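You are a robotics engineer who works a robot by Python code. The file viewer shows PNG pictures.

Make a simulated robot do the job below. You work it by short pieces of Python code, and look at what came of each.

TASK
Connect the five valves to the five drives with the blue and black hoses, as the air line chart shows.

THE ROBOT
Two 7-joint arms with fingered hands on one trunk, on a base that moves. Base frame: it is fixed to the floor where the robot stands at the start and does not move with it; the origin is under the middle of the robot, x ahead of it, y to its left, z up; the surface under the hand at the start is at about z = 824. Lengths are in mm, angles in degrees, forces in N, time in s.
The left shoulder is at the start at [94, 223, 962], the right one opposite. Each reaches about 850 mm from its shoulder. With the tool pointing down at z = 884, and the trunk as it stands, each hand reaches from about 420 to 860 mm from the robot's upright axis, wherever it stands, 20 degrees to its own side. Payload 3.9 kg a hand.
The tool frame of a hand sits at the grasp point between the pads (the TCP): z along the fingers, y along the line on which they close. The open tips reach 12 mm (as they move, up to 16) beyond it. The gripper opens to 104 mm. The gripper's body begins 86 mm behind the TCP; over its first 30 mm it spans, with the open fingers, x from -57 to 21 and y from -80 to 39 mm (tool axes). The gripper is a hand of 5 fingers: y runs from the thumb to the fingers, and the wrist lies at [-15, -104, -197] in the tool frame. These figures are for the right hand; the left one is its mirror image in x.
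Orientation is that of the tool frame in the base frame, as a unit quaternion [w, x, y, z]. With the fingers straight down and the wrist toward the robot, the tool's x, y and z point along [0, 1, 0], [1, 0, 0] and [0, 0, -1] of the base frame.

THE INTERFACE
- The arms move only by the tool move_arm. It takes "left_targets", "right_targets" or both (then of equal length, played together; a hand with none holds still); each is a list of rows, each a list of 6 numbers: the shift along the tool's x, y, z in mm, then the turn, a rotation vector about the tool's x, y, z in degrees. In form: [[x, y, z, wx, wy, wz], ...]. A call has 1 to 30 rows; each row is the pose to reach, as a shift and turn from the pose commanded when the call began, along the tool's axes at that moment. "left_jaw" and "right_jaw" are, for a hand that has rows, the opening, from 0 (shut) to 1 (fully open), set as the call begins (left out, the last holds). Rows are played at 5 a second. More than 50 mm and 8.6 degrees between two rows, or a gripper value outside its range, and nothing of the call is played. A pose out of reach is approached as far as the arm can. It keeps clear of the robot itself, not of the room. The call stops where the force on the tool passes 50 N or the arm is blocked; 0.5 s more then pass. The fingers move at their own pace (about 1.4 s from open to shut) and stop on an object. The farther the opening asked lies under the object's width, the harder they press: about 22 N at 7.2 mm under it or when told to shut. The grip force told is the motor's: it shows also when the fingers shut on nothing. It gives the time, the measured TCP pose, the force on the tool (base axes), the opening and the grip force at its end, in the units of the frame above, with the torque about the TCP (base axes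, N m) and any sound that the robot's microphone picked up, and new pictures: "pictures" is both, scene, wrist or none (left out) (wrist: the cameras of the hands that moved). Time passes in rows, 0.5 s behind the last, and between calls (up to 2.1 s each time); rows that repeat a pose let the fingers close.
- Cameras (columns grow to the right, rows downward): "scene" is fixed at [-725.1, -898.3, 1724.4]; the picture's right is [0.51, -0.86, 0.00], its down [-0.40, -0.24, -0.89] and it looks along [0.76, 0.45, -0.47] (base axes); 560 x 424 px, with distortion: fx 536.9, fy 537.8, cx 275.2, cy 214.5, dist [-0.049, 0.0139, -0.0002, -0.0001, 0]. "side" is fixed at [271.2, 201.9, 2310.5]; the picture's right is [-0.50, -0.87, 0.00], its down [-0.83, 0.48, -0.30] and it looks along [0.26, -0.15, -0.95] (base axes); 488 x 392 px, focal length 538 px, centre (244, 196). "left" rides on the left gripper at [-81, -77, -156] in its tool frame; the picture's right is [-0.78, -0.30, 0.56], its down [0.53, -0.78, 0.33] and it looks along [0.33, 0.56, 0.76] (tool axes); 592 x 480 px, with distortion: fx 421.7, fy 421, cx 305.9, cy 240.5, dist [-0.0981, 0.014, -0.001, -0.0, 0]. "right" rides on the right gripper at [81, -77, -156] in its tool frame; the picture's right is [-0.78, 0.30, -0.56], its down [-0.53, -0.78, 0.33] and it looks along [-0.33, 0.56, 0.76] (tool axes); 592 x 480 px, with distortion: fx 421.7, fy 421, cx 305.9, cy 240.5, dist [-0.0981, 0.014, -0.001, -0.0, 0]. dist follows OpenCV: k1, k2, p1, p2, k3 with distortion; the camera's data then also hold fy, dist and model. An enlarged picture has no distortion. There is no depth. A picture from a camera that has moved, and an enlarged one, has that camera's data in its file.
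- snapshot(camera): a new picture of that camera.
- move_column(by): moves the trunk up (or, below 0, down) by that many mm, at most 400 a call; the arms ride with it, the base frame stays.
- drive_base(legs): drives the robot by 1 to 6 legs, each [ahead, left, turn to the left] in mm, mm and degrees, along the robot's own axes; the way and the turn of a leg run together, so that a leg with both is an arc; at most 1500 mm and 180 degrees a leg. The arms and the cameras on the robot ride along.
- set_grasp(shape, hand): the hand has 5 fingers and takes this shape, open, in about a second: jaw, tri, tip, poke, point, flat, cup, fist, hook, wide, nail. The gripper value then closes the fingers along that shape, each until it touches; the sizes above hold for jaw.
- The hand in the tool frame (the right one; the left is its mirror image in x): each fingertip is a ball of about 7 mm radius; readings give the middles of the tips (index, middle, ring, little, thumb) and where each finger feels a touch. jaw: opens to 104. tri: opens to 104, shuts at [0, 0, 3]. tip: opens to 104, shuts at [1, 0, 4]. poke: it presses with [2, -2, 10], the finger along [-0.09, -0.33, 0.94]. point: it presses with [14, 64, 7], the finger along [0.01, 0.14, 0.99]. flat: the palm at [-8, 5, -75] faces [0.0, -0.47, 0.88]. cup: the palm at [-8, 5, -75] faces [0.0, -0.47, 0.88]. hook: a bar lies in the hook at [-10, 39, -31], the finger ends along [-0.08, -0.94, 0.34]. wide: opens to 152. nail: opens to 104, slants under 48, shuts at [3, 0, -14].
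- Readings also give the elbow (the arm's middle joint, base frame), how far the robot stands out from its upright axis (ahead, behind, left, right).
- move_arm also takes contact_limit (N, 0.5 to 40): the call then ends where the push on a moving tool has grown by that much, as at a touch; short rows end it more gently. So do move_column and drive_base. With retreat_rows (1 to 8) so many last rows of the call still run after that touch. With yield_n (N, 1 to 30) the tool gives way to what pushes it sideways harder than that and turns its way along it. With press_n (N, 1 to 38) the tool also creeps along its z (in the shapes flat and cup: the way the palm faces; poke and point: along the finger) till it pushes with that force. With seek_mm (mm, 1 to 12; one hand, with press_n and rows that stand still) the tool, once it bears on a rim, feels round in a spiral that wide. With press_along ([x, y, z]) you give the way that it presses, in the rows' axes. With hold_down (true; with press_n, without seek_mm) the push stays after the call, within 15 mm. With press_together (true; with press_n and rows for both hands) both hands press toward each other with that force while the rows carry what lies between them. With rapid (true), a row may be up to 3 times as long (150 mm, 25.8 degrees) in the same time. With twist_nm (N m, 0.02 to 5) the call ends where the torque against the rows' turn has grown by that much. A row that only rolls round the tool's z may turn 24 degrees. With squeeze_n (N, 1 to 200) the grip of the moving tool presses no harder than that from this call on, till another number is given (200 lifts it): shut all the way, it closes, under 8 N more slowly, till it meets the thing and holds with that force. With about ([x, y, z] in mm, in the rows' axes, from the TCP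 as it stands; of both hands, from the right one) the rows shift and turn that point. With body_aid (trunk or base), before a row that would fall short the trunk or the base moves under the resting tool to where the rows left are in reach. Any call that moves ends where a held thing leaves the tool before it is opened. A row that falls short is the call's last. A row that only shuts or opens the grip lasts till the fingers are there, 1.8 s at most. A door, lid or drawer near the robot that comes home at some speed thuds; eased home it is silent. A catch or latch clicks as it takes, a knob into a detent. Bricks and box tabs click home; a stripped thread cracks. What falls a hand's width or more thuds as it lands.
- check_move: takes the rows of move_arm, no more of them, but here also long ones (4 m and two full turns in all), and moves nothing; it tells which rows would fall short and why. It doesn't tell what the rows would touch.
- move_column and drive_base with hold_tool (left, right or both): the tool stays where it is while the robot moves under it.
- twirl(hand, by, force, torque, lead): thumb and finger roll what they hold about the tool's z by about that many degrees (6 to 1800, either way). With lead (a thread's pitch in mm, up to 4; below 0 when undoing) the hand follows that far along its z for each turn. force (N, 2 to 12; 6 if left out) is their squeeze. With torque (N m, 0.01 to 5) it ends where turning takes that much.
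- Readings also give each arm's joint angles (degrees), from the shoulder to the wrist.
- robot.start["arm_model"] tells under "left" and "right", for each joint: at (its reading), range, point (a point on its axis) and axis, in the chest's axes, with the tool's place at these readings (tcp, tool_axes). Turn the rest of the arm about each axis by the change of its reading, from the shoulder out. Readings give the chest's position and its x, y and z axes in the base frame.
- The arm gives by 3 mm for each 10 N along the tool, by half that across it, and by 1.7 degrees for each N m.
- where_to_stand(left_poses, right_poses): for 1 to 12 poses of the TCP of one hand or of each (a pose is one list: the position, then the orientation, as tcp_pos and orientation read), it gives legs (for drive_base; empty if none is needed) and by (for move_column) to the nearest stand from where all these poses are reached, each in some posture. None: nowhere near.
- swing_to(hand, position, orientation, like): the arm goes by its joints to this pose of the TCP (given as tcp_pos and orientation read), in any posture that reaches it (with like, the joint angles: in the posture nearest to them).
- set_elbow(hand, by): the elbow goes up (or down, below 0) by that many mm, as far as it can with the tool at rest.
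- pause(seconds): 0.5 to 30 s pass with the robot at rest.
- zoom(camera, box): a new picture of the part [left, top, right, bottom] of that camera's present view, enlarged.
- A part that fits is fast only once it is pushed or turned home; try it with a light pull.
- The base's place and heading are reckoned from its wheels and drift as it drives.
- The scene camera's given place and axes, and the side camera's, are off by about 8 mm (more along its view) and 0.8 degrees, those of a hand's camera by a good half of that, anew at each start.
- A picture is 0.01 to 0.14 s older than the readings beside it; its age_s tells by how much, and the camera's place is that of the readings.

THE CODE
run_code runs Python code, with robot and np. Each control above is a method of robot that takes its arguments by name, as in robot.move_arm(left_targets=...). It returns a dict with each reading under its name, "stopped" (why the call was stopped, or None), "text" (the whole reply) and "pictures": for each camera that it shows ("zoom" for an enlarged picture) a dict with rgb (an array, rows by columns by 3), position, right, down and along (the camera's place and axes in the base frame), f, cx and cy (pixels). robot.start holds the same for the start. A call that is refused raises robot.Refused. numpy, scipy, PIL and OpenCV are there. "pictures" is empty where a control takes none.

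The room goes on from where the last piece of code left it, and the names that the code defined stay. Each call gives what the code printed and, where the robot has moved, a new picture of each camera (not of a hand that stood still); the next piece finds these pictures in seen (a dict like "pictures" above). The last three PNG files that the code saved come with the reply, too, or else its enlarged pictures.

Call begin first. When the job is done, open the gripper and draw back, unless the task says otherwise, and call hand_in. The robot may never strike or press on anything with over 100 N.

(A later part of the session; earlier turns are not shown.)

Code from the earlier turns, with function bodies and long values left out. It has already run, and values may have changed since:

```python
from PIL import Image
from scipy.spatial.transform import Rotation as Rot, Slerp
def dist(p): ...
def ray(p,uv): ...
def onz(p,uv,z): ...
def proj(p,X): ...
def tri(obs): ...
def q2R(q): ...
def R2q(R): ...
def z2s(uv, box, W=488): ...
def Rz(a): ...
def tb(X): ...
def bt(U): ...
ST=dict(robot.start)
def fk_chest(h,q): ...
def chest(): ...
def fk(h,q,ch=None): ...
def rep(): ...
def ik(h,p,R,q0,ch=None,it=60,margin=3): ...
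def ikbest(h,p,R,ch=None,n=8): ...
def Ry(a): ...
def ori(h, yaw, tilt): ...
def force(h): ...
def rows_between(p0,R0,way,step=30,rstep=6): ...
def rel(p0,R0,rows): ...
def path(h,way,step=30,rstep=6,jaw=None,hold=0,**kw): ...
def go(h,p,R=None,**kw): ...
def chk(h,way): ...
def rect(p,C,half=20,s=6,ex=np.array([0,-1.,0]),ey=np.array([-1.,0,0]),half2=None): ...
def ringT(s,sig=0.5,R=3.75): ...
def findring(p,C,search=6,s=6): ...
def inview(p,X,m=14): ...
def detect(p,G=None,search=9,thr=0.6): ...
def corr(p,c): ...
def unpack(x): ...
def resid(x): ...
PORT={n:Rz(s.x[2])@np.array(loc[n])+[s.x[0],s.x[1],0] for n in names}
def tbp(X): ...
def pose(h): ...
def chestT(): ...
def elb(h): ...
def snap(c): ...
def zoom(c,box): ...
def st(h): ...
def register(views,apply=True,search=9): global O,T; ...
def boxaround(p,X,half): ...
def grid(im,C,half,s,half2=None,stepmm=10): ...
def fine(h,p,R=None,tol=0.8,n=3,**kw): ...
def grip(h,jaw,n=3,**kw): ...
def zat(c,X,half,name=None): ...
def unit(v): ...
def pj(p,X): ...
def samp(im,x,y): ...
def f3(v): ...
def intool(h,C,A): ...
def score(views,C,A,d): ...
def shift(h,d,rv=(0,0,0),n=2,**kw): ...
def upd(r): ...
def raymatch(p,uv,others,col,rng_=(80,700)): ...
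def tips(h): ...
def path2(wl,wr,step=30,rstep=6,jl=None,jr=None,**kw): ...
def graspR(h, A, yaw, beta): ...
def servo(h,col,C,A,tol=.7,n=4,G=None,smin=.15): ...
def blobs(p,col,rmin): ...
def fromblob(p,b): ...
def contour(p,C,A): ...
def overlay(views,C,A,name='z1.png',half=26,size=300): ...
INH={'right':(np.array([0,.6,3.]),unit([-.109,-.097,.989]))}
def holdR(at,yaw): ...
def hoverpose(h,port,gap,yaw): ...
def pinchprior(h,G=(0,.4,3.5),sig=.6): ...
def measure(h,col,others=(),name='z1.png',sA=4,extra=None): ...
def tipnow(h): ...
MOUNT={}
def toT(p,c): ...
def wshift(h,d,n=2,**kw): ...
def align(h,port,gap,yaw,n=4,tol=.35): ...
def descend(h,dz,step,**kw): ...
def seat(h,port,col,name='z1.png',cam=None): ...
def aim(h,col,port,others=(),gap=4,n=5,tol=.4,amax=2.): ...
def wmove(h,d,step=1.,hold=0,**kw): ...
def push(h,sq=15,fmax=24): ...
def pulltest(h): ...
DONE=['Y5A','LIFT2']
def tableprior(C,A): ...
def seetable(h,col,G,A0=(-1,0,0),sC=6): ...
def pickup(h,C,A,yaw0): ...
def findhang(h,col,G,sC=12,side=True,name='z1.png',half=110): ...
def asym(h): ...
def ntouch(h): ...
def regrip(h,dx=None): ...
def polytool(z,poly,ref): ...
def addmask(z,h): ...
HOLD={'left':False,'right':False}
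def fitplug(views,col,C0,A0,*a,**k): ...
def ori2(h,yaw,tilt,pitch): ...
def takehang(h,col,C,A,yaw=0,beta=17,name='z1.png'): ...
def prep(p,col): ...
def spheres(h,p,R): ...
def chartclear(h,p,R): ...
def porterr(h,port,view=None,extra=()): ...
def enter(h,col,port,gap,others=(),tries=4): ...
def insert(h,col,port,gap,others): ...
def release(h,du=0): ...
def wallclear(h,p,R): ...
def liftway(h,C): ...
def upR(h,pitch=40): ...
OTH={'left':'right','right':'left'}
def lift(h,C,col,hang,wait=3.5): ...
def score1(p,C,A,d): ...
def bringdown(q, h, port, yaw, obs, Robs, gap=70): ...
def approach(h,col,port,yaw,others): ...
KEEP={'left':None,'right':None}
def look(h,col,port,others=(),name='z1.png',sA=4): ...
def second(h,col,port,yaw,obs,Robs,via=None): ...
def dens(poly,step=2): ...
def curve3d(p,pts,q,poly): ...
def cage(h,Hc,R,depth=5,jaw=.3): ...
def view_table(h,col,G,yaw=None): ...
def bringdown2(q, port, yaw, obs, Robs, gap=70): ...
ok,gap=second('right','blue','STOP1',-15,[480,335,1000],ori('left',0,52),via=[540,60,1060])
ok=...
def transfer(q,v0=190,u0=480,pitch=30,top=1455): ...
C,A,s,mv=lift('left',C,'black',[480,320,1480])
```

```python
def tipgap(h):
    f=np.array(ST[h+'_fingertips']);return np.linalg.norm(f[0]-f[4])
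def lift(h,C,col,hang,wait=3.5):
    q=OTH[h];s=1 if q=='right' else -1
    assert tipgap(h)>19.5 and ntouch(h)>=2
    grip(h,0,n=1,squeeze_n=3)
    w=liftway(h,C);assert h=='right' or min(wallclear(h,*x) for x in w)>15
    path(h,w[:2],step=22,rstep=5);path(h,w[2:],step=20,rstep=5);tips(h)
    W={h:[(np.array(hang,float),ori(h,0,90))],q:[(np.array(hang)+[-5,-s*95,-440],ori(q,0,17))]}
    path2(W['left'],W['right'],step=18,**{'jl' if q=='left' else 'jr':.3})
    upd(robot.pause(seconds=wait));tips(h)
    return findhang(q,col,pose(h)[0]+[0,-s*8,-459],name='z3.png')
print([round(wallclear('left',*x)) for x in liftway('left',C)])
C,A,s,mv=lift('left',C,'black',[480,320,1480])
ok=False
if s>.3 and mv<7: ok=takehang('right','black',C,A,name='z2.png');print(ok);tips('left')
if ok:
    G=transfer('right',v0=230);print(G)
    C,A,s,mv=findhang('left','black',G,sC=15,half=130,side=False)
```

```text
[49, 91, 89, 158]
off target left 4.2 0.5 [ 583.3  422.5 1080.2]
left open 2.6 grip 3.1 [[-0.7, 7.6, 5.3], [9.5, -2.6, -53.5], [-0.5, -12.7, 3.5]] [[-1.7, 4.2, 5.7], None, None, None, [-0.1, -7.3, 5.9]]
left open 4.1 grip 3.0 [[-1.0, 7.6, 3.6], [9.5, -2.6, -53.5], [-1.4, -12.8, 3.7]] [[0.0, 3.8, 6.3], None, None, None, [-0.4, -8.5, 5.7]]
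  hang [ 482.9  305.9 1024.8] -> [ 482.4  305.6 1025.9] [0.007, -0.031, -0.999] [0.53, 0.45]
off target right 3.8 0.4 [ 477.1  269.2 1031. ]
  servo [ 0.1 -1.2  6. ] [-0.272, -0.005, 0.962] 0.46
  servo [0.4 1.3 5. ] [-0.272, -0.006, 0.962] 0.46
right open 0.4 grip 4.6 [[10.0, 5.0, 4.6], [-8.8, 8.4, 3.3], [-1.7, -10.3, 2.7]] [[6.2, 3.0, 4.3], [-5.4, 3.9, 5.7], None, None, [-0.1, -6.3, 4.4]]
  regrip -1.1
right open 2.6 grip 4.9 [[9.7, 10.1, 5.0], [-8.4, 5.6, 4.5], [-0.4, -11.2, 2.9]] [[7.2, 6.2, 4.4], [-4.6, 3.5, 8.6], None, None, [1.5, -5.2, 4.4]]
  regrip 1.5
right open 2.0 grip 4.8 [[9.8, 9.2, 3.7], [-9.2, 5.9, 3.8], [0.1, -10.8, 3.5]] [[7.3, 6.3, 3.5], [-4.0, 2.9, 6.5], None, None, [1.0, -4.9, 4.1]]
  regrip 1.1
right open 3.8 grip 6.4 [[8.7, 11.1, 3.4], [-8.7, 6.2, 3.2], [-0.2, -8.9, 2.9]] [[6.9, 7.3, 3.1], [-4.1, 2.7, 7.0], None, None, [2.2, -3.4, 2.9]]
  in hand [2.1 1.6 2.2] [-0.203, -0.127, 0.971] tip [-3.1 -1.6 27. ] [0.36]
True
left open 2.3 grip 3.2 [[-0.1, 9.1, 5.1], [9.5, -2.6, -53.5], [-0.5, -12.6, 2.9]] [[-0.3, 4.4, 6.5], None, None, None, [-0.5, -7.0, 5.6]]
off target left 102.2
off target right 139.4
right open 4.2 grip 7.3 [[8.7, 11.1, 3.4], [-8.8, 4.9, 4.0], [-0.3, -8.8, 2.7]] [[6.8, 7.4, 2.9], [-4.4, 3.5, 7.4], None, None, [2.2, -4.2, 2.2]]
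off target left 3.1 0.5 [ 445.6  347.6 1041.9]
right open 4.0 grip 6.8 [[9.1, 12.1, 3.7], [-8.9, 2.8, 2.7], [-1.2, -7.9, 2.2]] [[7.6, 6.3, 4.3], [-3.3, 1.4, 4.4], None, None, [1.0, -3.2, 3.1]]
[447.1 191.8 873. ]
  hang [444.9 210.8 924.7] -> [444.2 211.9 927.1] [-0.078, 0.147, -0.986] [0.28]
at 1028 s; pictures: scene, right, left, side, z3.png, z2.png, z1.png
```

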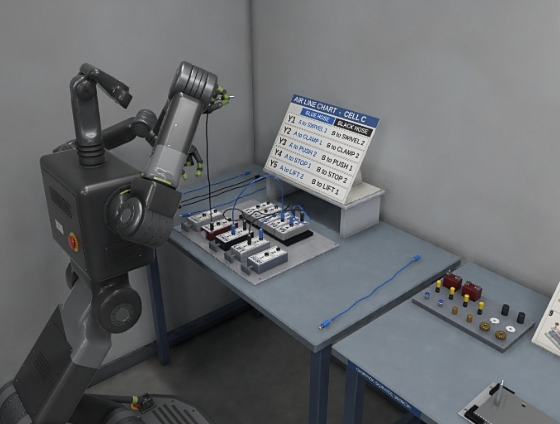

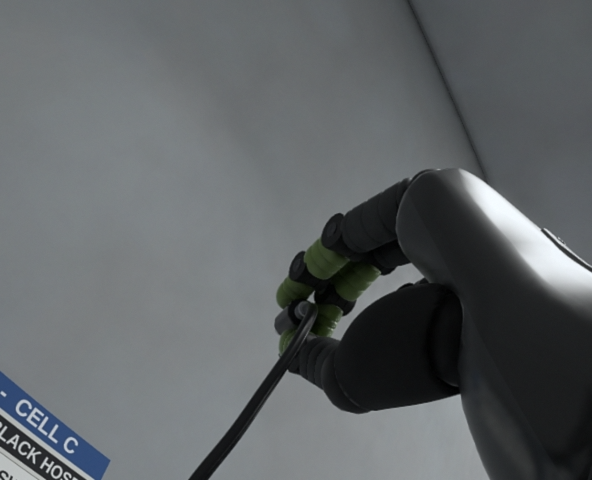

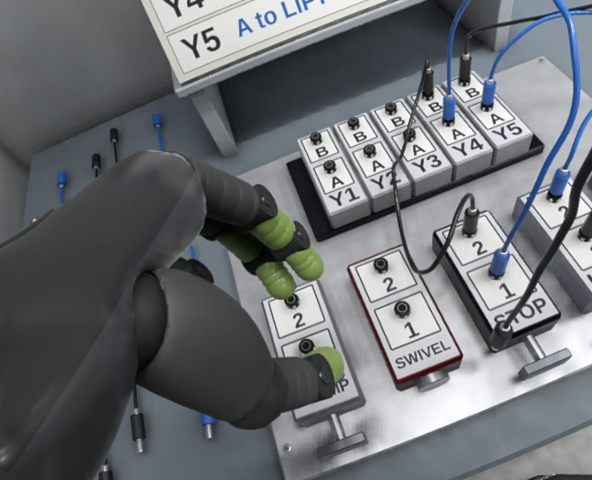

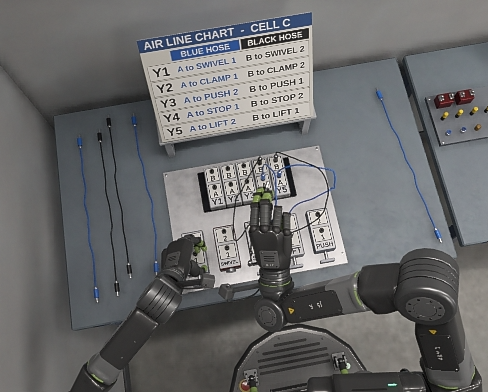

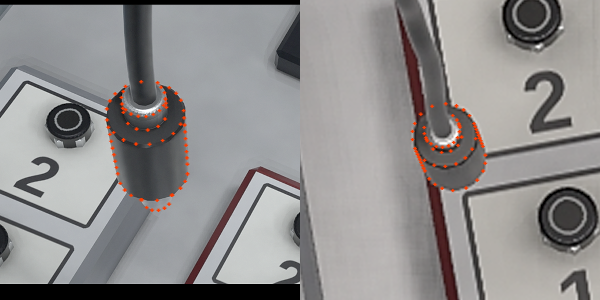

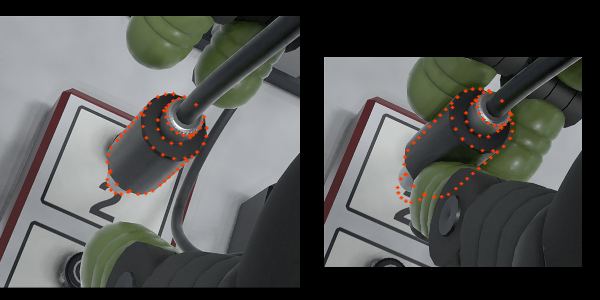

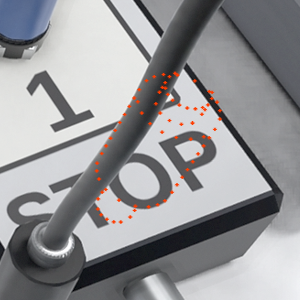

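```python
grip('right',0,n=1,squeeze_n=3.5);tips('right');st('right')
p,R=pose('right');print(f3(R[:,2]),f3(R[:,0]))
for d in([0,0,110],[40,0,110],[50,-20,120]): print(d,chk('right',[(p+d,R)])[:260].split('\n')[0])
print(chk('right',[(p+[50,0,0],R),([530,200,1455],upR('right',30))])[:260].split('\n')[0])
Image.new('RGB',(8,8)).save('n.png')
```

```text
right open 3.0 grip 2.8 [[9.3, 12.4, 5.3], [-8.7, 3.7, 1.7], [-1.2, -9.2, 3.0]] [[7.3, 7.5, 4.0], [-2.9, 2.7, 3.2], None, None, [1.6, -3.0, 3.3]]
right [ 487.1  191.8 1321. ] F [-0.1  1.1 -0.5] open 3.0 grip 2.8 q [146.6, -10.5, -117.4, 112.3, 30.0, -112.2, 110.8] elb [ 254.7  -24.1 1431.4]
[0.961, -0.265, -0.077] [0.241, 0.94, -0.24]
[0, 0, 110] every row is in reach
[40, 0, 110] every row is in reach
[50, -20, 120] every row is in reach
every row is in reach
at 1030 s; pictures: scene, side, n.png
```

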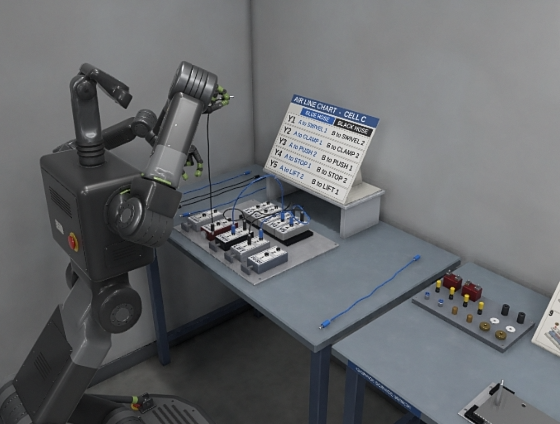

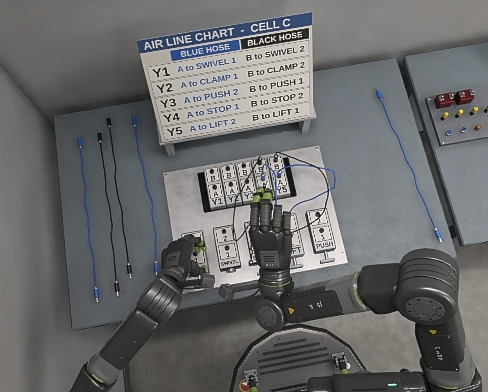

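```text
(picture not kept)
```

```python
print(chk('right',[(p+[20,0,60],R),([505,215,1450],upR('right',25))])[:160].split('\n')[0])
path('right',[(p+[20,0,60],R),(np.array([505,215,1450.]),upR('right',25))],step=12,rstep=5);tips('right');st('right')
upd(robot.pause(seconds=2.5))
takehang.__defaults__=(0,21,'z1.png')
G=pose('right')[0]+[-40,0,-448]
C,A,s,mv=findhang('left','black',G,sC=12,half=130,side=False,name='z2.png')
if s>.35 and mv<6: print(takehang('left','black',C,A))
tips('right')
```

```text
every row is in reach
right open 4.4 grip 2.8 [[9.3, 12.2, 3.8], [-8.7, 3.7, 1.7], [-1.2, -9.2, 3.0]] [[7.4, 6.9, 4.3], [-5.1, 2.6, 8.0], None, None, [1.6, -3.2, 2.8]]
right [ 505.9  216.9 1448.6] F [-0.6  0.4 -0.9] open 4.4 grip 2.8 q [151.6, 15.5, -112.5, 110.6, 9.7, -49.2, 28.1] elb [ 232.9 -174.6 1446.7]
  hang [474.8 201.1 988.4] -> [476.3 199.4 988.8] [-0.07, 0.039, -0.997] [0.69]
  servo [1.3 5.2 2.1] [0.323, -0.013, 0.946] 0.47
  servo [-1.1  2.7  3.1] [0.335, 0.014, 0.942] 0.55
  servo [0.8 4.8 6.3] [0.335, 0.01, 0.942] 0.56
  servo [0.3 3.1 6.1] [0.336, 0.014, 0.942] 0.55
left open 6.3 grip 6.4 [[-7.9, 6.1, 3.1], [9.7, 8.9, 3.4], [-1.0, -10.7, 1.9]] [[-5.3, 3.4, 1.3], [5.4, 5.9, 5.2], None, None, [-1.0, -4.9, 3.4]]
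  regrip 0.9
left open 4.3 grip 7.2 [[-8.8, 9.2, 3.7], [9.0, 8.7, 4.3], [0.2, -9.9, 2.3]] [[-5.6, 6.2, 3.2], [4.8, 6.6, 6.3], None, None, [-0.7, -4.7, 4.1]]
  in hand [-1.6  1.3  2.4] [0.26, -0.059, 0.964] tip [ 5.  -0.2 27. ] [0.4]
True
right open 4.2 grip 2.7 [[9.1, 12.1, 4.8], [-10.1, 5.7, 3.0], [-1.4, -10.7, 3.7]] [[7.1, 7.4, 3.6], [-4.5, 4.3, 10.3], None, None, [2.1, -3.9, 4.1]]
at 1064 s; pictures: scene, right, left, side, z2.png, z1.png
```

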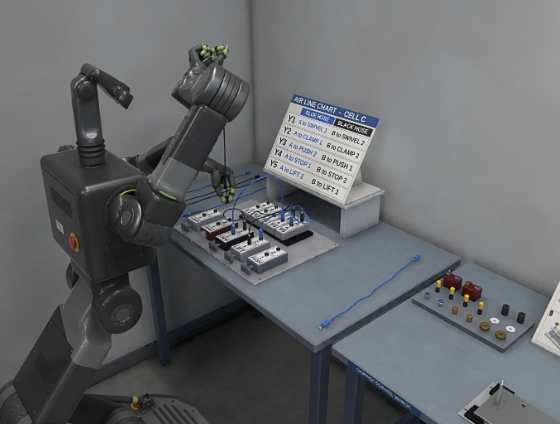

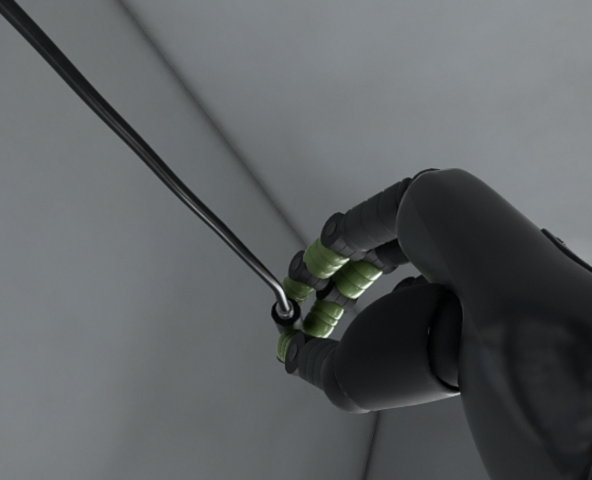

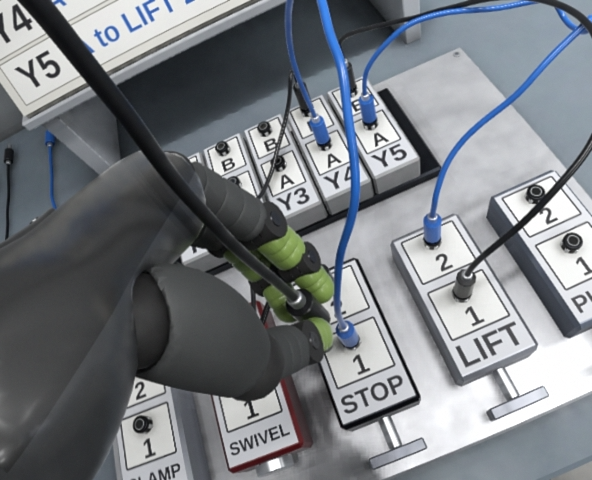

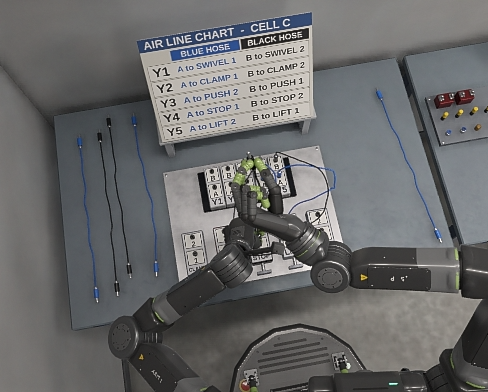

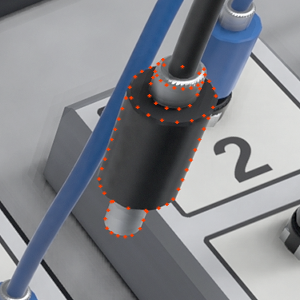

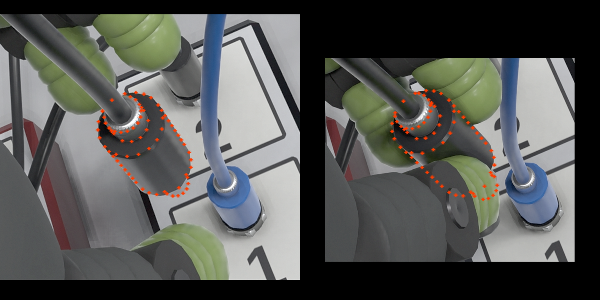

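```python
Rr=pose('right')[1]
wl=[(np.array([500,290,1190.]),ori2('left',0,0,50)),(np.array([510,300,1350.]),ori2('left',0,-20,90)),(np.array([505,280,1460.]),upR('left',30))]
wr=[(np.array([500,50,1420.]),upR('right',15)),(np.array([490,50,1330.]),upR('right',5)),(np.array([480,90,1240.]),upR('right',0))]
print(chk('left',wl)[:200].split('\n')[0],'|',chk('right',wr)[:200].split('\n')[0])
path2(wl,wr,step=18,rstep=6);tips('left');tips('right');st('left');st('right')
assert np.linalg.norm(pose('left')[0]-wl[-1][0])<15
grip('right',.35,n=3,squeeze_n=7);HOLD['right']=False
zat('scene',pose('right')[0],60,'z1.png');
```

```text
left hand would fall short: row 1 (row 1: joint 4 at its end (1 is at the shoulder); short by 10.0 mm and 3.0 degrees; another posture of the arm reaches the last pose; with body_aid the robot looks f | every row is in reach
off target left 264.1
off target right 144.8
left open 4.2 grip 7.4 [[-8.8, 9.2, 3.7], [9.0, 8.7, 4.3], [0.2, -9.9, 2.3]] [[-5.9, 5.9, 3.6], [5.5, 6.4, 6.7], None, None, [0.3, -3.9, 2.6]]
right open 4.1 grip 2.9 [[9.1, 12.1, 4.8], [-10.1, 5.7, 3.0], [-1.2, -8.8, 2.8]] [[7.0, 7.1, 4.1], [-4.3, 5.1, 10.7], None, None, [1.3, -3.9, 2.9]]
left [ 536.5  316.1 1200.3] F [ 0.1  0.7 -0.4] open 4.2 grip 7.4 q [66.8, 70.5, -51.8, 136.1, 13.4, -41.4, 42.3] elb [ 178.9  643.4 1131.1]
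right [ 503.8   66.6 1380.9] F [-0.4  0.5  0.4] open 4.1 grip 2.9 q [146.5, 45.4, -111.3, 129.0, 16.5, -40.2, 14.4] elb [ 210.7 -323.9 1367.9]
Traceback (most recent call last):
  File "code108", line 7, in <module>
    assert np.linalg.norm(pose('left')[0]-wl[-1][0])<15
           ^^^^^^^^^^^^^^^^^^^^^^^^^^^^^^^^^^^^^^^^^^^^
AssertionError
at 1070 s; pictures: scene, right, left, side
```

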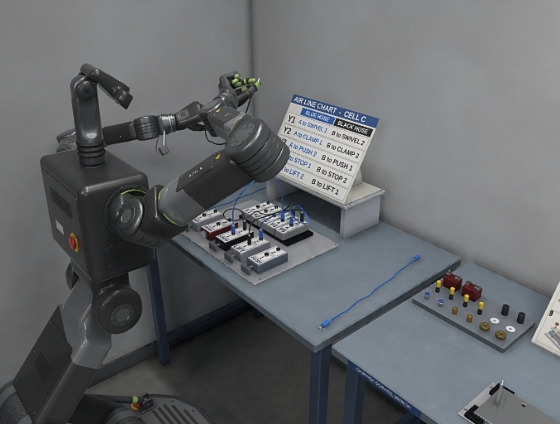

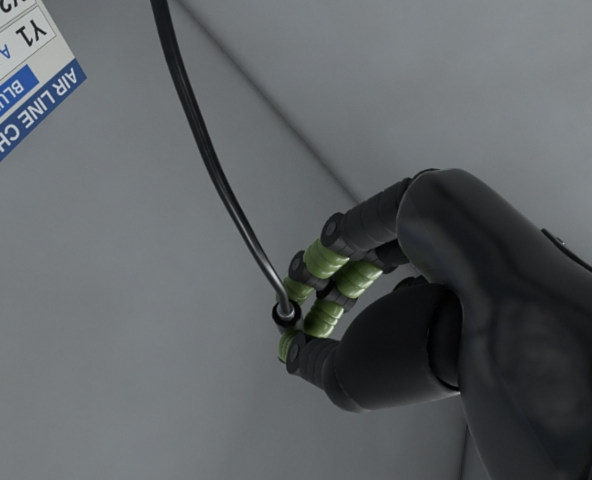

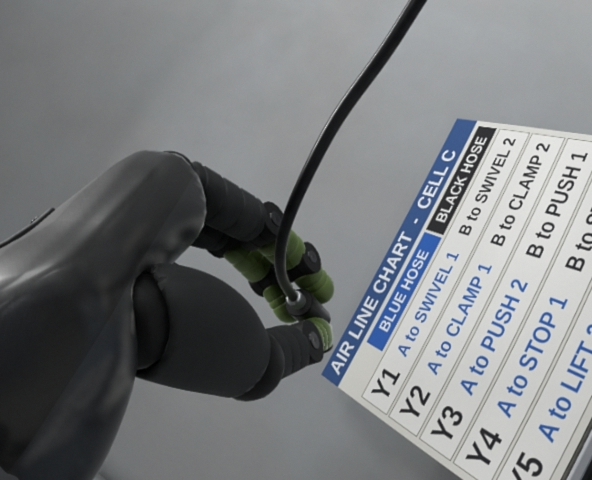

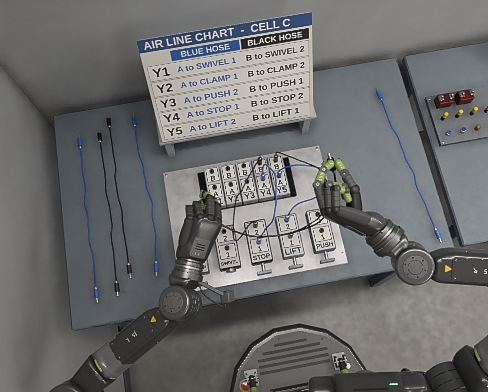

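```python
class Short(Exception): pass
def path(h,way,step=30,rstep=6,jaw=None,hold=0,**kw):
    way=[(np.array(p,float),R) for p,R in way]
    p0,R0=pose(h); rows=rows_between(p0,R0,way,step,rstep); rows+= [rows[-1]]*hold
    if len(rows)>6:
        t=chk(h,way)
        if not t.startswith('every'): raise Short(t[:300])
    while rows:
        part,rows=rows[:30],rows[30:]
        a={h+'_targets':rel(p0,R0,part)}
        if jaw is not None:a[h+'_jaw']=jaw; jaw=None
        r=upd(robot.move_arm(**a,**kw))
        if r['stopped']: print('STOPPED',r['stopped'][:70]); return r
        p0,R0=part[-1];e=np.linalg.norm(pose(h)[0]-p0)
        if e>12: raise Short(f'{h} short by {e:.0f} at {pose(h)[0]}')
    return r
def path2(wl,wr,step=30,rstep=6,jl=None,jr=None,**kw):
    pl,Rl=pose('left');pr,Rr=pose('right');L=[];Rr_=[];a=(pl,Rl);b=(pr,Rr)
    for x,y in zip(wl,wr):
        n=max(len(rows_between(*a,[x],step,rstep)),len(rows_between(*b,[y],step,rstep)))
        for (s,e,out) in((a,x,L),(b,y,Rr_)):
            rv=Rot.from_matrix(s[1].T@e[1]).as_rotvec()
            for i in range(1,n+1): out.append((s[0]+(np.array(e[0],float)-s[0])*i/n,s[1]@Rot.from_rotvec(rv*i/n).as_matrix()))
        a=(np.array(x[0],float),x[1]);b=(np.array(y[0],float),y[1])
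    t=robot.check_move(left_targets=rel(pl,Rl,[(np.array(p,float),R) for p,R in wl]),right_targets=rel(pr,Rr,[(np.array(p,float),R) for p,R in wr]))['text']
    if not t.startswith('every'): raise Short(t[:400])
    while L:
        l,L=L[:30],L[30:];r_,Rr_=Rr_[:30],Rr_[30:];k=dict(kw)
        if jl is not None:k['left_jaw']=jl;jl=None
        if jr is not None:k['right_jaw']=jr;jr=None
        r=upd(robot.move_arm(left_targets=rel(pl,Rl,l),right_targets=rel(pr,Rr,r_),**k))
        if r['stopped']: raise Short(r['stopped'])
        pl,Rl=l[-1];pr,Rr=r_[-1]
        e=max(np.linalg.norm(pose('left')[0]-pl),np.linalg.norm(pose('right')[0]-pr))
        if e>12: raise Short(f'short by {e:.0f}')
    return r
wl=[(np.array([570,300,1330.]),ori2('left',0,-30,90)),(np.array([515,280,1460.]),upR('left',30))]
wr=[(np.array([520,50,1330.]),upR('right',5)),(np.array([520,80,1240.]),upR('right',0))]
path2(wl,wr,step=18,rstep=6);tips('left');tips('right');st('left');st('right')
grip('right',.35,n=3,squeeze_n=7);HOLD['right']=False
zat('scene',pose('right')[0],60,'z1.png');
```

```text
left open 5.1 grip 6.6 [[-8.5, 9.8, 3.8], [9.0, 8.7, 4.3], [0.8, -9.3, 2.4]] [[-5.0, 6.0, 2.5], [6.0, 4.3, 5.8], None, None, [0.1, -4.1, 2.9]]
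right open 3.8 grip 3.0 [[9.1, 12.1, 4.8], [-10.1, 5.7, 3.0], [-1.2, -8.8, 2.8]] [[7.3, 7.2, 3.4], [-4.7, 4.3, 8.7], None, None, [1.7, -4.5, 2.9]]
left [ 515.2  278.3 1462.2] F [-0.2  0.2  0.7] open 5.1 grip 6.6 q [123.3, 64.0, -84.8, 122.1, 17.1, -21.7, -14.3] elb [ 198.2  626.1 1263.6]
right [ 518.3   79.7 1239.3] F [-1.8 -0.2 -0.2] open 3.8 grip 3.0 q [129.9, 43.2, -113.1, 134.5, 8.9, -47.5, 20.5] elb [ 264.6 -313.9 1325.4]
at 1079 s; pictures: scene, right, left, side, z1.png
```

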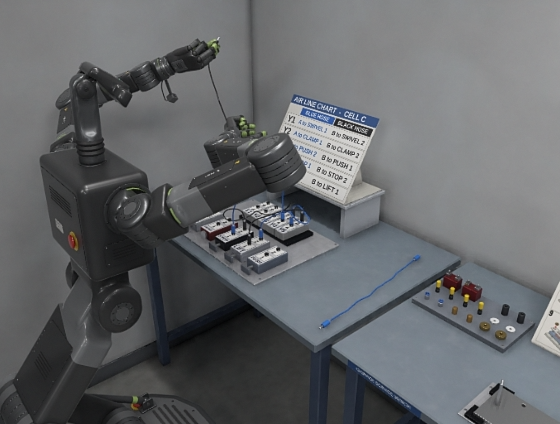

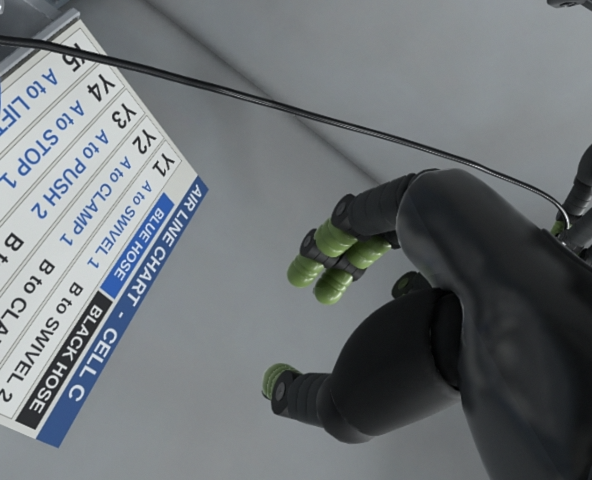

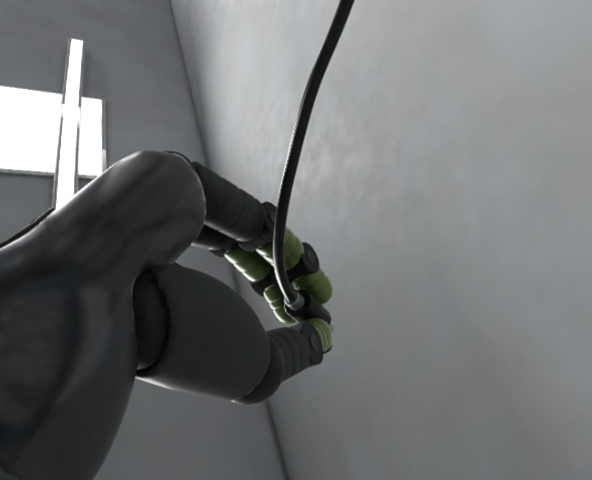

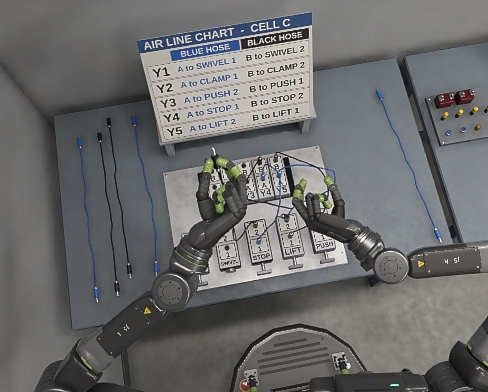

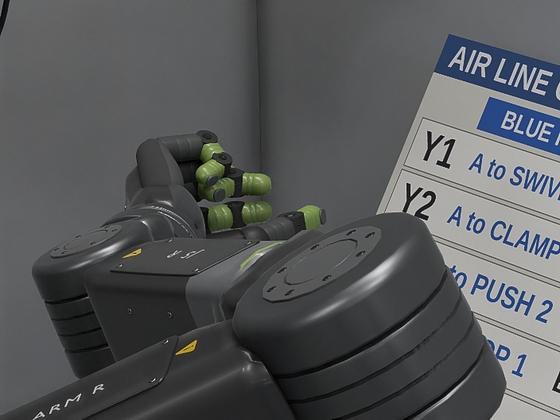

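```python
path('right',[([570,50,1220],ori2('right',0,-20,70)),([510,110,1150],ori2('right',0,10,20)),([455,185,1060],ori('right',0,21))],jaw=.3,step=22)
upd(robot.pause(seconds=6));tips('left')
G=pose('left')[0]+[-40,0,-450]
C,A,s,mv=findhang('right','black',G,sC=12,half=130,side=False,name='z2.png')
if s>.35 and mv<6: print(takehang('right','black',C,A))
tips('left')
```

```text
left open 3.7 grip 6.3 [[-8.9, 9.7, 3.8], [8.4, 8.1, 3.6], [-0.3, -9.1, 2.7]] [[-4.9, 5.5, 3.6], [4.5, 4.5, 5.1], None, None, [0.1, -4.3, 3.5]]
  hang [ 481.8  272.7 1013.2] -> [ 480.9  272.  1014.9] [0.005, -0.093, -0.996] [0.69]
  servo [-0.4 -0.2  1.2] [-0.362, 0.001, 0.932] 0.46
  servo [0.8 0.8 3.9] [-0.366, -0.003, 0.931] 0.42
right open 3.4 grip 7.3 [[8.2, 12.0, 3.6], [-8.5, 4.5, 3.0], [-0.7, -9.3, 3.4]] [[6.4, 7.8, 2.7], [-4.7, 3.0, 6.8], None, None, [0.7, -3.6, 3.4]]
  regrip 2.5
right open 4.6 grip 7.4 [[7.7, 9.1, 4.4], [-9.8, 9.3, 4.5], [0.8, -9.7, 2.6]] [[5.2, 5.4, 3.1], [-4.6, 6.4, 5.7], None, None, [-0.8, -3.8, 2.3]]
  in hand [-1.6 -0.5  5.2] [-0.24, -0.251, 0.938] tip [-7.7 -6.9 29.1] [0.36]
True
left open 4.9 grip 6.9 [[-9.0, 10.7, 4.0], [7.6, 9.0, 3.9], [1.3, -9.4, 3.3]] [[-4.7, 6.0, 1.9], [5.6, 5.2, 3.8], None, None, [-0.9, -3.3, 3.2]]
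at 1120 s; pictures: scene, right, side, z2.png, z1.png
```

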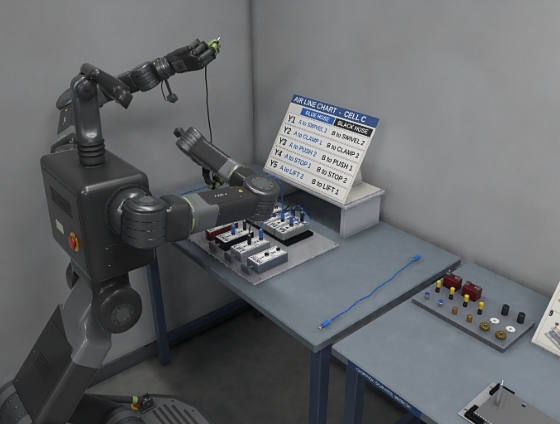

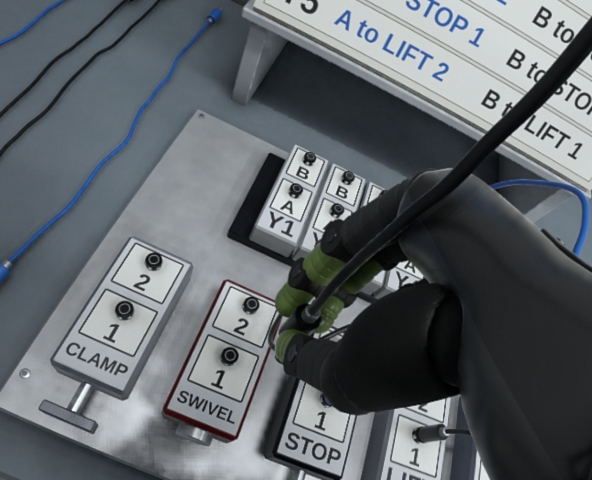

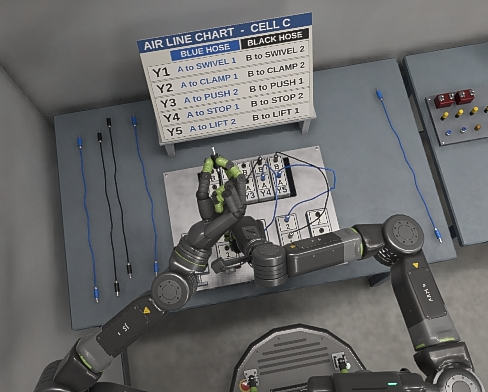

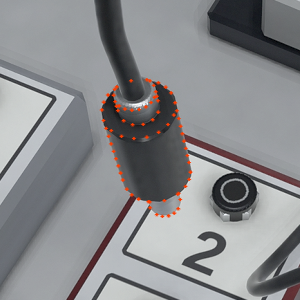

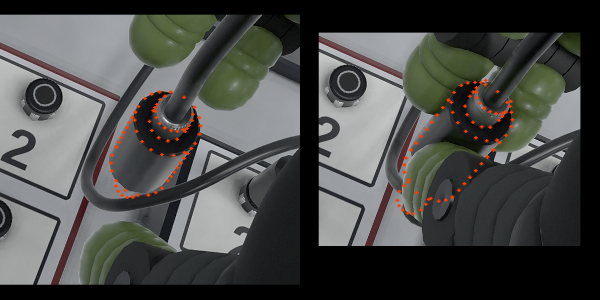

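```python
p,R=hoverpose('left','Y3B',70,-5);print(chartclear('left',p-[0,0,84],R));Ro=ori('right',18,45)
wl=[(np.array([570,310,1340.]),ori2('left',0,-30,90)),(np.array([610,290,1190.]),ori2('left',0,10,40)),(p+[-25,30,70],R),(p,R)]
wr=[(np.array([470,190,1130.]),ori('right',0,25)),(np.array([560,50,1150.]),Ro),(np.array([650,15,1090.]),Ro),(np.array([660,15,1050.]),Ro)]
path2(wl,wr,step=18,rstep=6);tips('left');tips('right')
d,a,s=look('left','black','Y3B',['right'],sA=6)
```

```text
30.137112201622188
left open 5.0 grip 6.8 [[-8.9, 8.5, 4.4], [9.2, 8.8, 4.2], [1.3, -9.4, 3.3]] [[-4.9, 5.9, 3.5], [5.9, 4.4, 3.1], None, None, [0.5, -4.0, 2.7]]
right open 4.1 grip 7.6 [[9.2, 9.1, 4.0], [-9.8, 9.3, 4.5], [0.8, -9.7, 2.6]] [[4.8, 5.9, 3.5], [-5.3, 5.1, 5.9], None, None, [-0.7, -4.3, 3.0]]
  look Y3B ct [-0.5  2.9  4.1] at [0.119, -0.043, 0.992] | d [-0.67, 7.13, -70.11] ang 8.3 sc [0.36, 0.32] rings [3, 7]
at 1134 s; pictures: scene, right, left, side, z1.png
```

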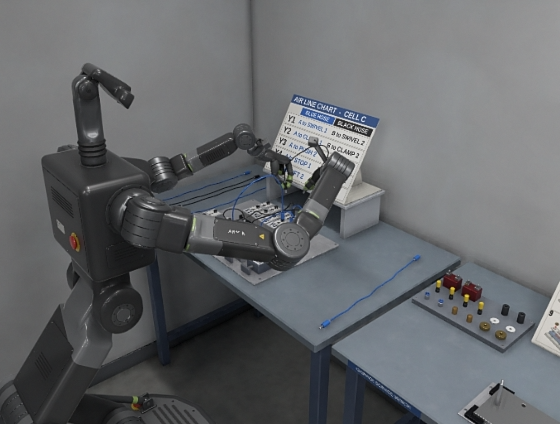

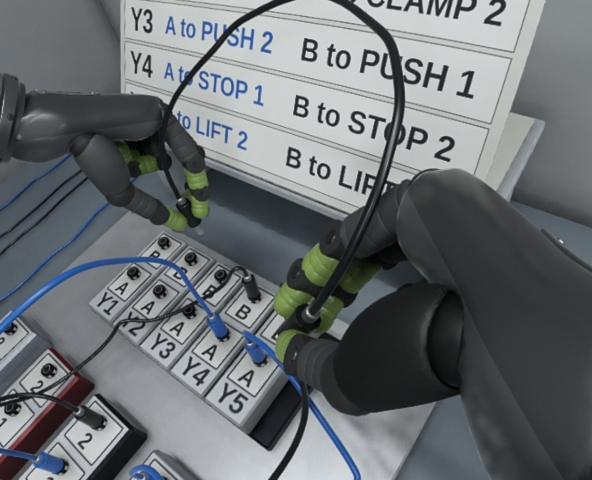

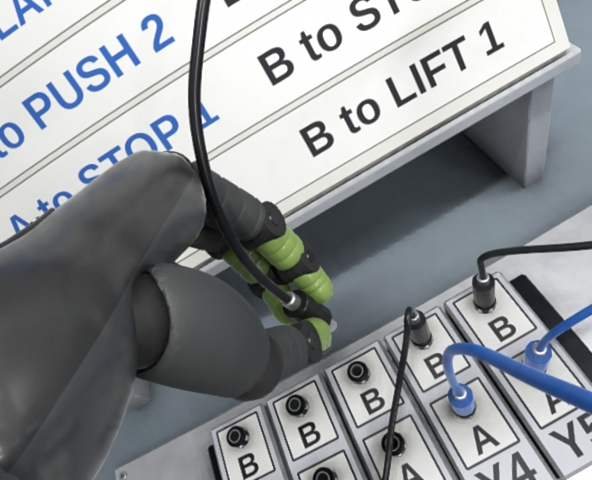

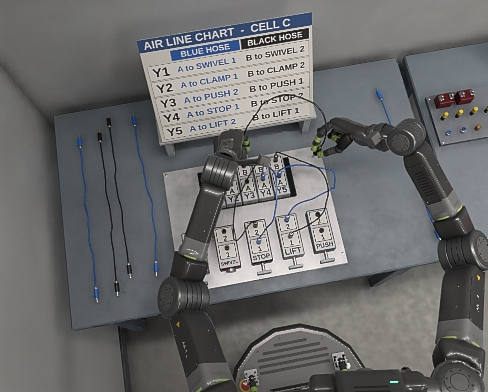

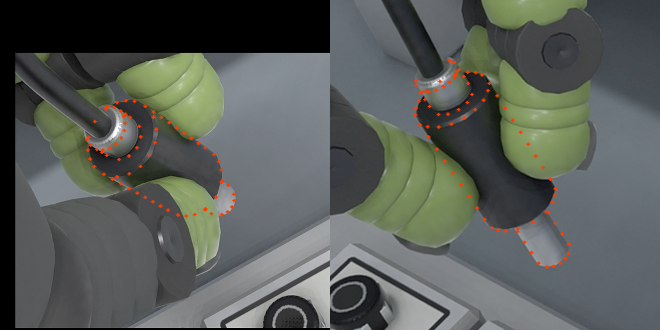

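```python
_look=look
def look(h,col,port,others=(),name='z1.png',sA=4):
    r=_look(h,col,port,others,name,sA)
    if KEEP[h] is not None: KEEP[h]=INH[h]
    return r
def approach(h,col,port,yaw,others):
    KEEP[h]=None;look(h,col,port,others,sA=6,name=None)
    p,R=hoverpose(h,port,40,yaw);go(h,p,R,step=10,rstep=3,contact_limit=5);look(h,col,port,others,name=None);KEEP[h]=INH[h]
    p,R=hoverpose(h,port,13,yaw);print('  chart',round(chartclear(h,p-[0,0,28],R)));go(h,p,R,step=10,rstep=3,contact_limit=5)
    return aim(h,col,port,others)
def insert(h,col,port,gap,others):
    ok=enter(h,col,port,gap,others);KEEP[h]=None
    if not ok or not push(h): return False
    DONE.append(port);return pulltest(h)
ok,gap=approach('left','black','Y3B',-5,['right']);print(ok,gap,force('left'))
if ok:
    ok=insert('left','black','Y3B',gap,['right']);print(ok)
    if ok: release('left');st('left');tips('right')
```

```text
look Y3B ct [-0.5  2.9  4.1] at [0.117, -0.044, 0.992] | d [-0.63, 7.21, -70.13] ang 8.5 sc [0.37, 0.3] rings [3, 7]
  look Y3B ct [-0.5  2.8  4.3] at [0.116, -0.038, 0.993] | d [1.58, 1.04, -41.5] ang 0.3 sc [0.37, 0.28] rings [5, 7]
  chart 31
  look Y3B ct [-0.5  2.8  4.4] at [0.122, -0.039, 0.992] | d [1.78, 0.76, -14.12] ang 0.5 sc [0.33, 0.32] rings [3, 5]
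  look Y3B ct [-0.4  2.8  4.4] at [0.117, -0.043, 0.992] | d [-0.28, -1.04, -3.26] ang 0.2 sc [0.36, 0.32] rings [2, 3]
  look Y3B ct [-0.5  2.8  4.4] at [0.109, -0.045, 0.993] | d [-0.25, 0.13, -3.22] ang 0.2 sc [0.38, 0.29] rings [1, 3]
True 3.215126207230128 [-0.7  1.3  0. ]
  enter: went 4.9 F [1.1 0.9 2.7] 
  look Y3B ct [-0.4  2.7  4.4] at [0.127, -0.039, 0.991] | d [0.04, -0.77, 4.99] ang 0.8 sc [0.33, 0.2] rings [1, 4]
   push 8 went 3.9 F [-0.2  1.8  6.2] grip 15.4 4.1 [] 
   push 12 went 4.7 F [-1.2  0.7 10.3] grip 15.0 3.9 [] 
   push 15 went 6.4 F [-2.9  1.6 12.7] grip 15.1 4.3 [] 
   push 18 went 10.6 F [-1.1  3.1 12.7] grip 15.4 4.3 ['heard: snap'] 
   pull -4.3 rose 0.4 []
True
left [714.2 255.4 950.4] F [-1.3  0.2 -0.2] open 20.6 grip 0.0 q [64.7, 18.5, -41.9, 68.5, 37.1, -73.2, 27.1] elb [ 347.2  434.5 1044.6]
right open 4.1 grip 7.0 [[9.2, 9.1, 4.0], [-9.8, 9.3, 4.5], [0.8, -9.7, 2.6]] [[5.3, 4.8, 2.5], [-4.5, 5.6, 4.4], None, None, [0.0, -5.3, 3.1]]
at 1155 s; pictures: scene, left, side, z1.png
```

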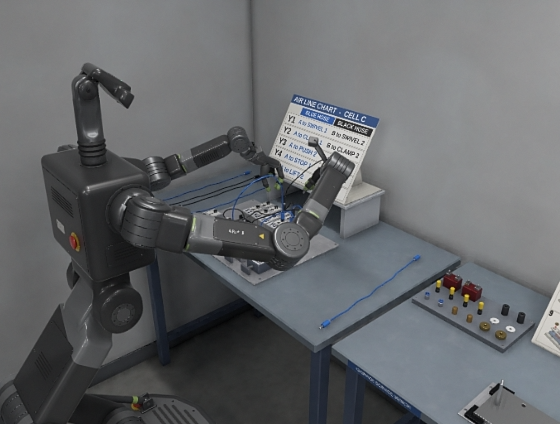

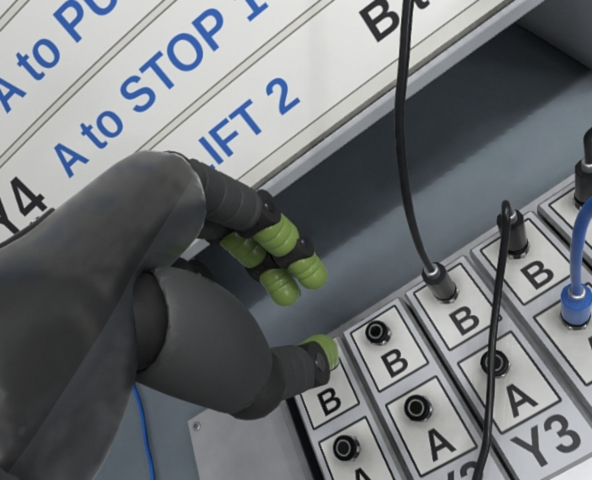

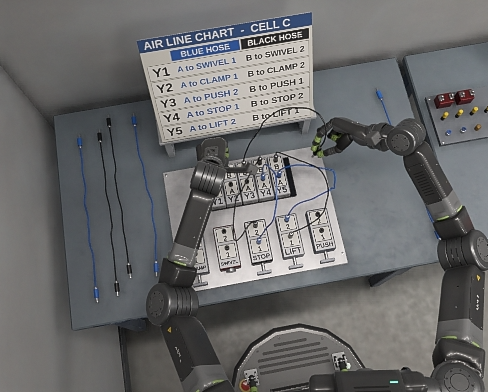

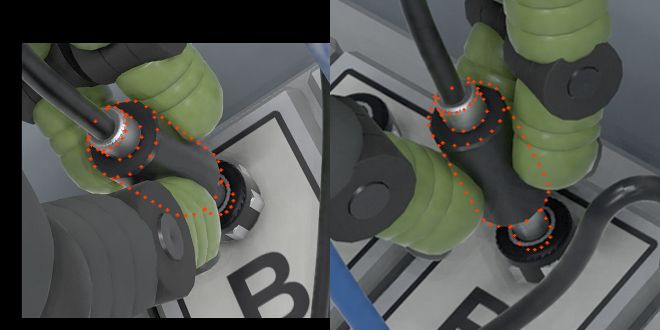

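```python
p,R=hoverpose('right','PUSH1',55,-10);Ro=ori('left',15,48)
wl=[(np.array([620,330,1060.]),ori('left',0,20)),(np.array([450,320,1060.]),ori('left',10,35)),(np.array([425,200,1030.]),Ro)]
wr=[(np.array([590,10,1040.]),ori('right',5,30)),(p+[10,-5,35],R),(p,R)]
path2(wl,wr,step=15,rstep=4,jl=.3);tips('right');st('right')
d,a,s=look('right','black','PUSH1',['left'],sA=7)
```

```text
Traceback (most recent call last):
  File "code113", line 5, in <module>
    path2(wl,wr,step=15,rstep=4,jl=.3);tips('right');st('right')
    ~~~~~^^^^^^^^^^^^^^^^^^^^^^^^^^^^^
  File "code109", line 27, in path2
    if not t.startswith('every'): raise Short(t[:400])
                                  ^^^^^^^^^^^^^^^^^^^^
Short: left hand would fall short: row 3 (row 3: joint 4 at its end (1 is at the shoulder); short by 37.0 mm and 4.0 degrees; the last pose is in reach with the trunk moved by 50.0 mm; with body_aid the robot looks for a place from which the rows are in reach)
left fingertips at the last pose, as now bent (base frame): [[482.0, 36.0, 1034.0], [484.0, 47.0, 1022.0], [464.0, 105.0, 1049.0], [464.0, 117.0,
at 1155 s; pictures: scene, side
```

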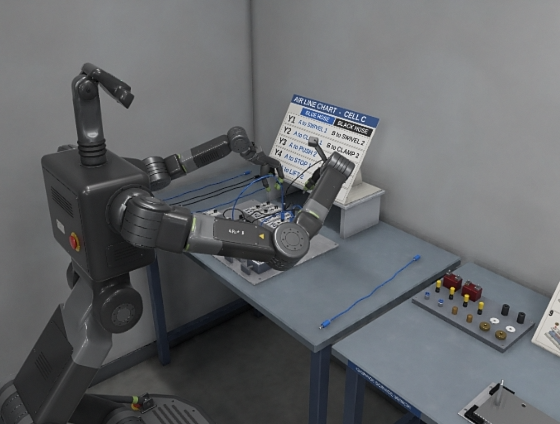

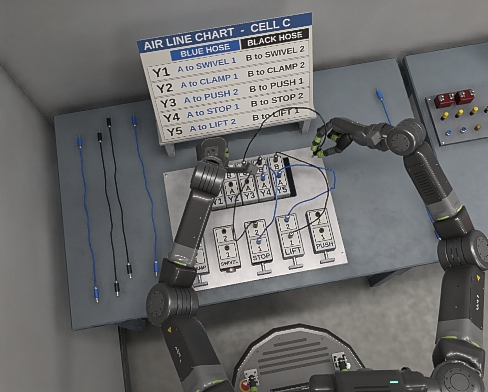

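```python
def where(h,p,R,X):
    q={'position':np.array(p)+R@MOUNT[h][0],'f':421.7,'cx':305.9,'cy':240.5};q['right'],q['down'],q['along']=(R@MOUNT[h][1]).T
    return np.round(pj(q,np.array(X,float))).tolist(),q['position']
Ro=ori('left',-40,32);print(where('left',[490,265,1000],Ro,PORT['PUSH1']+[0,0,15]))
wl=[(np.array([630,320,1060.]),ori('left',-10,20)),(np.array([520,320,1050.]),Ro),(np.array([490,265,1000.]),Ro)]
path2(wl,wr,step=15,rstep=4,jl=.3);tips('right');st('right')
d,a,s=look('right','black','PUSH1',['left'],sA=7)
```

```text
([447.0, 154.0], array([ 438.5,  323.5, 1170.6]))
right open 4.1 grip 7.2 [[9.2, 9.1, 4.0], [-9.8, 9.3, 4.5], [0.8, -9.7, 2.6]] [[4.5, 4.9, 2.9], [-4.4, 4.9, 4.8], None, None, [0.5, -2.8, 3.1]]
right [497.5  21.9 956.6] F [ 0.5 -0.  -0.8] open 4.1 grip 7.2 q [57.2, 40.1, -66.2, 131.0, 17.9, -90.7, 87.5] elb [ 280.4 -298.8 1034.2]
  look PUSH1 ct [-1.8  1.1  5.9] at [-0.239, -0.089, 0.967] | d [-5.49, 0.21, -55.25] ang 9.3 sc [0.33, 0.27] rings [4, 0]
at 1160 s; pictures: scene, right, left, side, z1.png
```

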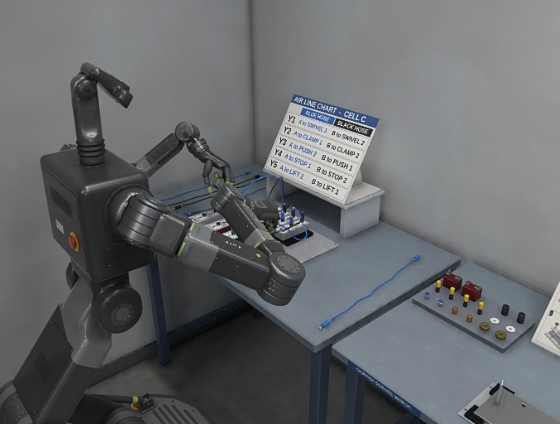

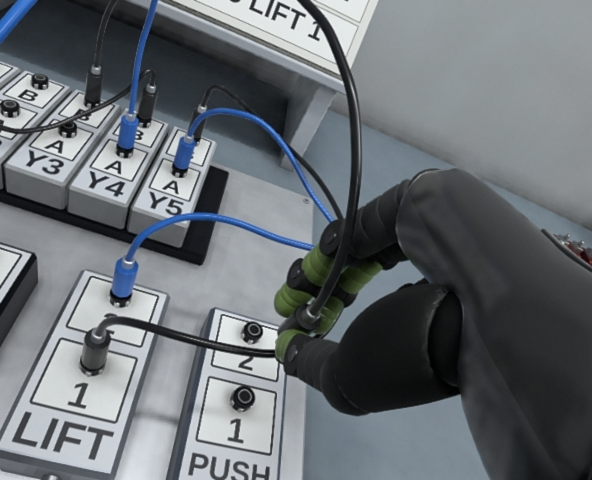

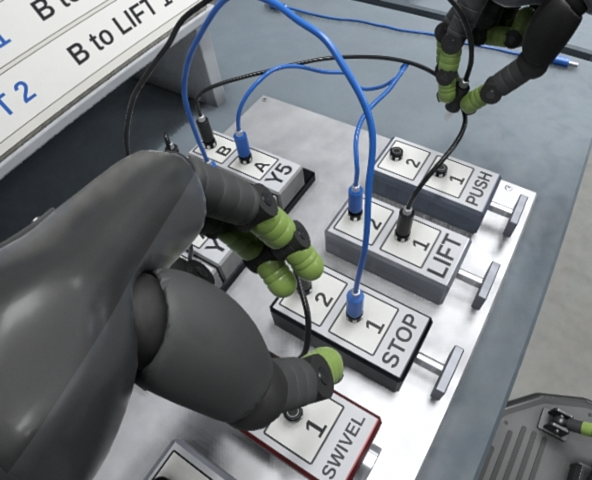

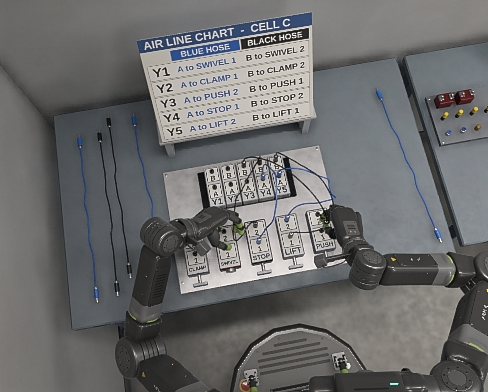

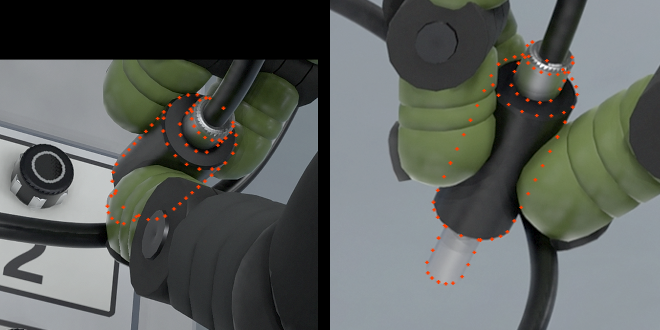

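```python
a=snap('left');b=snap('right')
X=curve3d(b,[(110,321),(150,327),(190,338),(230,348),(270,353)],a,[(408,205),(418,189),(432,173),(446,156),(458,140),(465,125),(466,112)])
X=curve3d(b,[(338,215),(325,190),(300,158)],a,[(440,74),(425,67),(400,60),(360,57),(320,59),(280,66),(240,78)])
Image.new('RGB',(8,8)).save('n.png')
```

```text
(110, 321) [490. 102. 930.] 0.0
(150, 327) [483.  84. 947.] 0.2
(190, 338) [480.  68. 950.] 0.0
(230, 348) [482.  50. 948.] 0.4
(270, 353) [486.  32. 945.] 0.1
(338, 215) [600.  -5. 943.] 0.3
(325, 190) [632.   1. 936.] 0.1
(300, 158) [673.  19. 927.] 0.1
at 1160 s; pictures: n.png
```

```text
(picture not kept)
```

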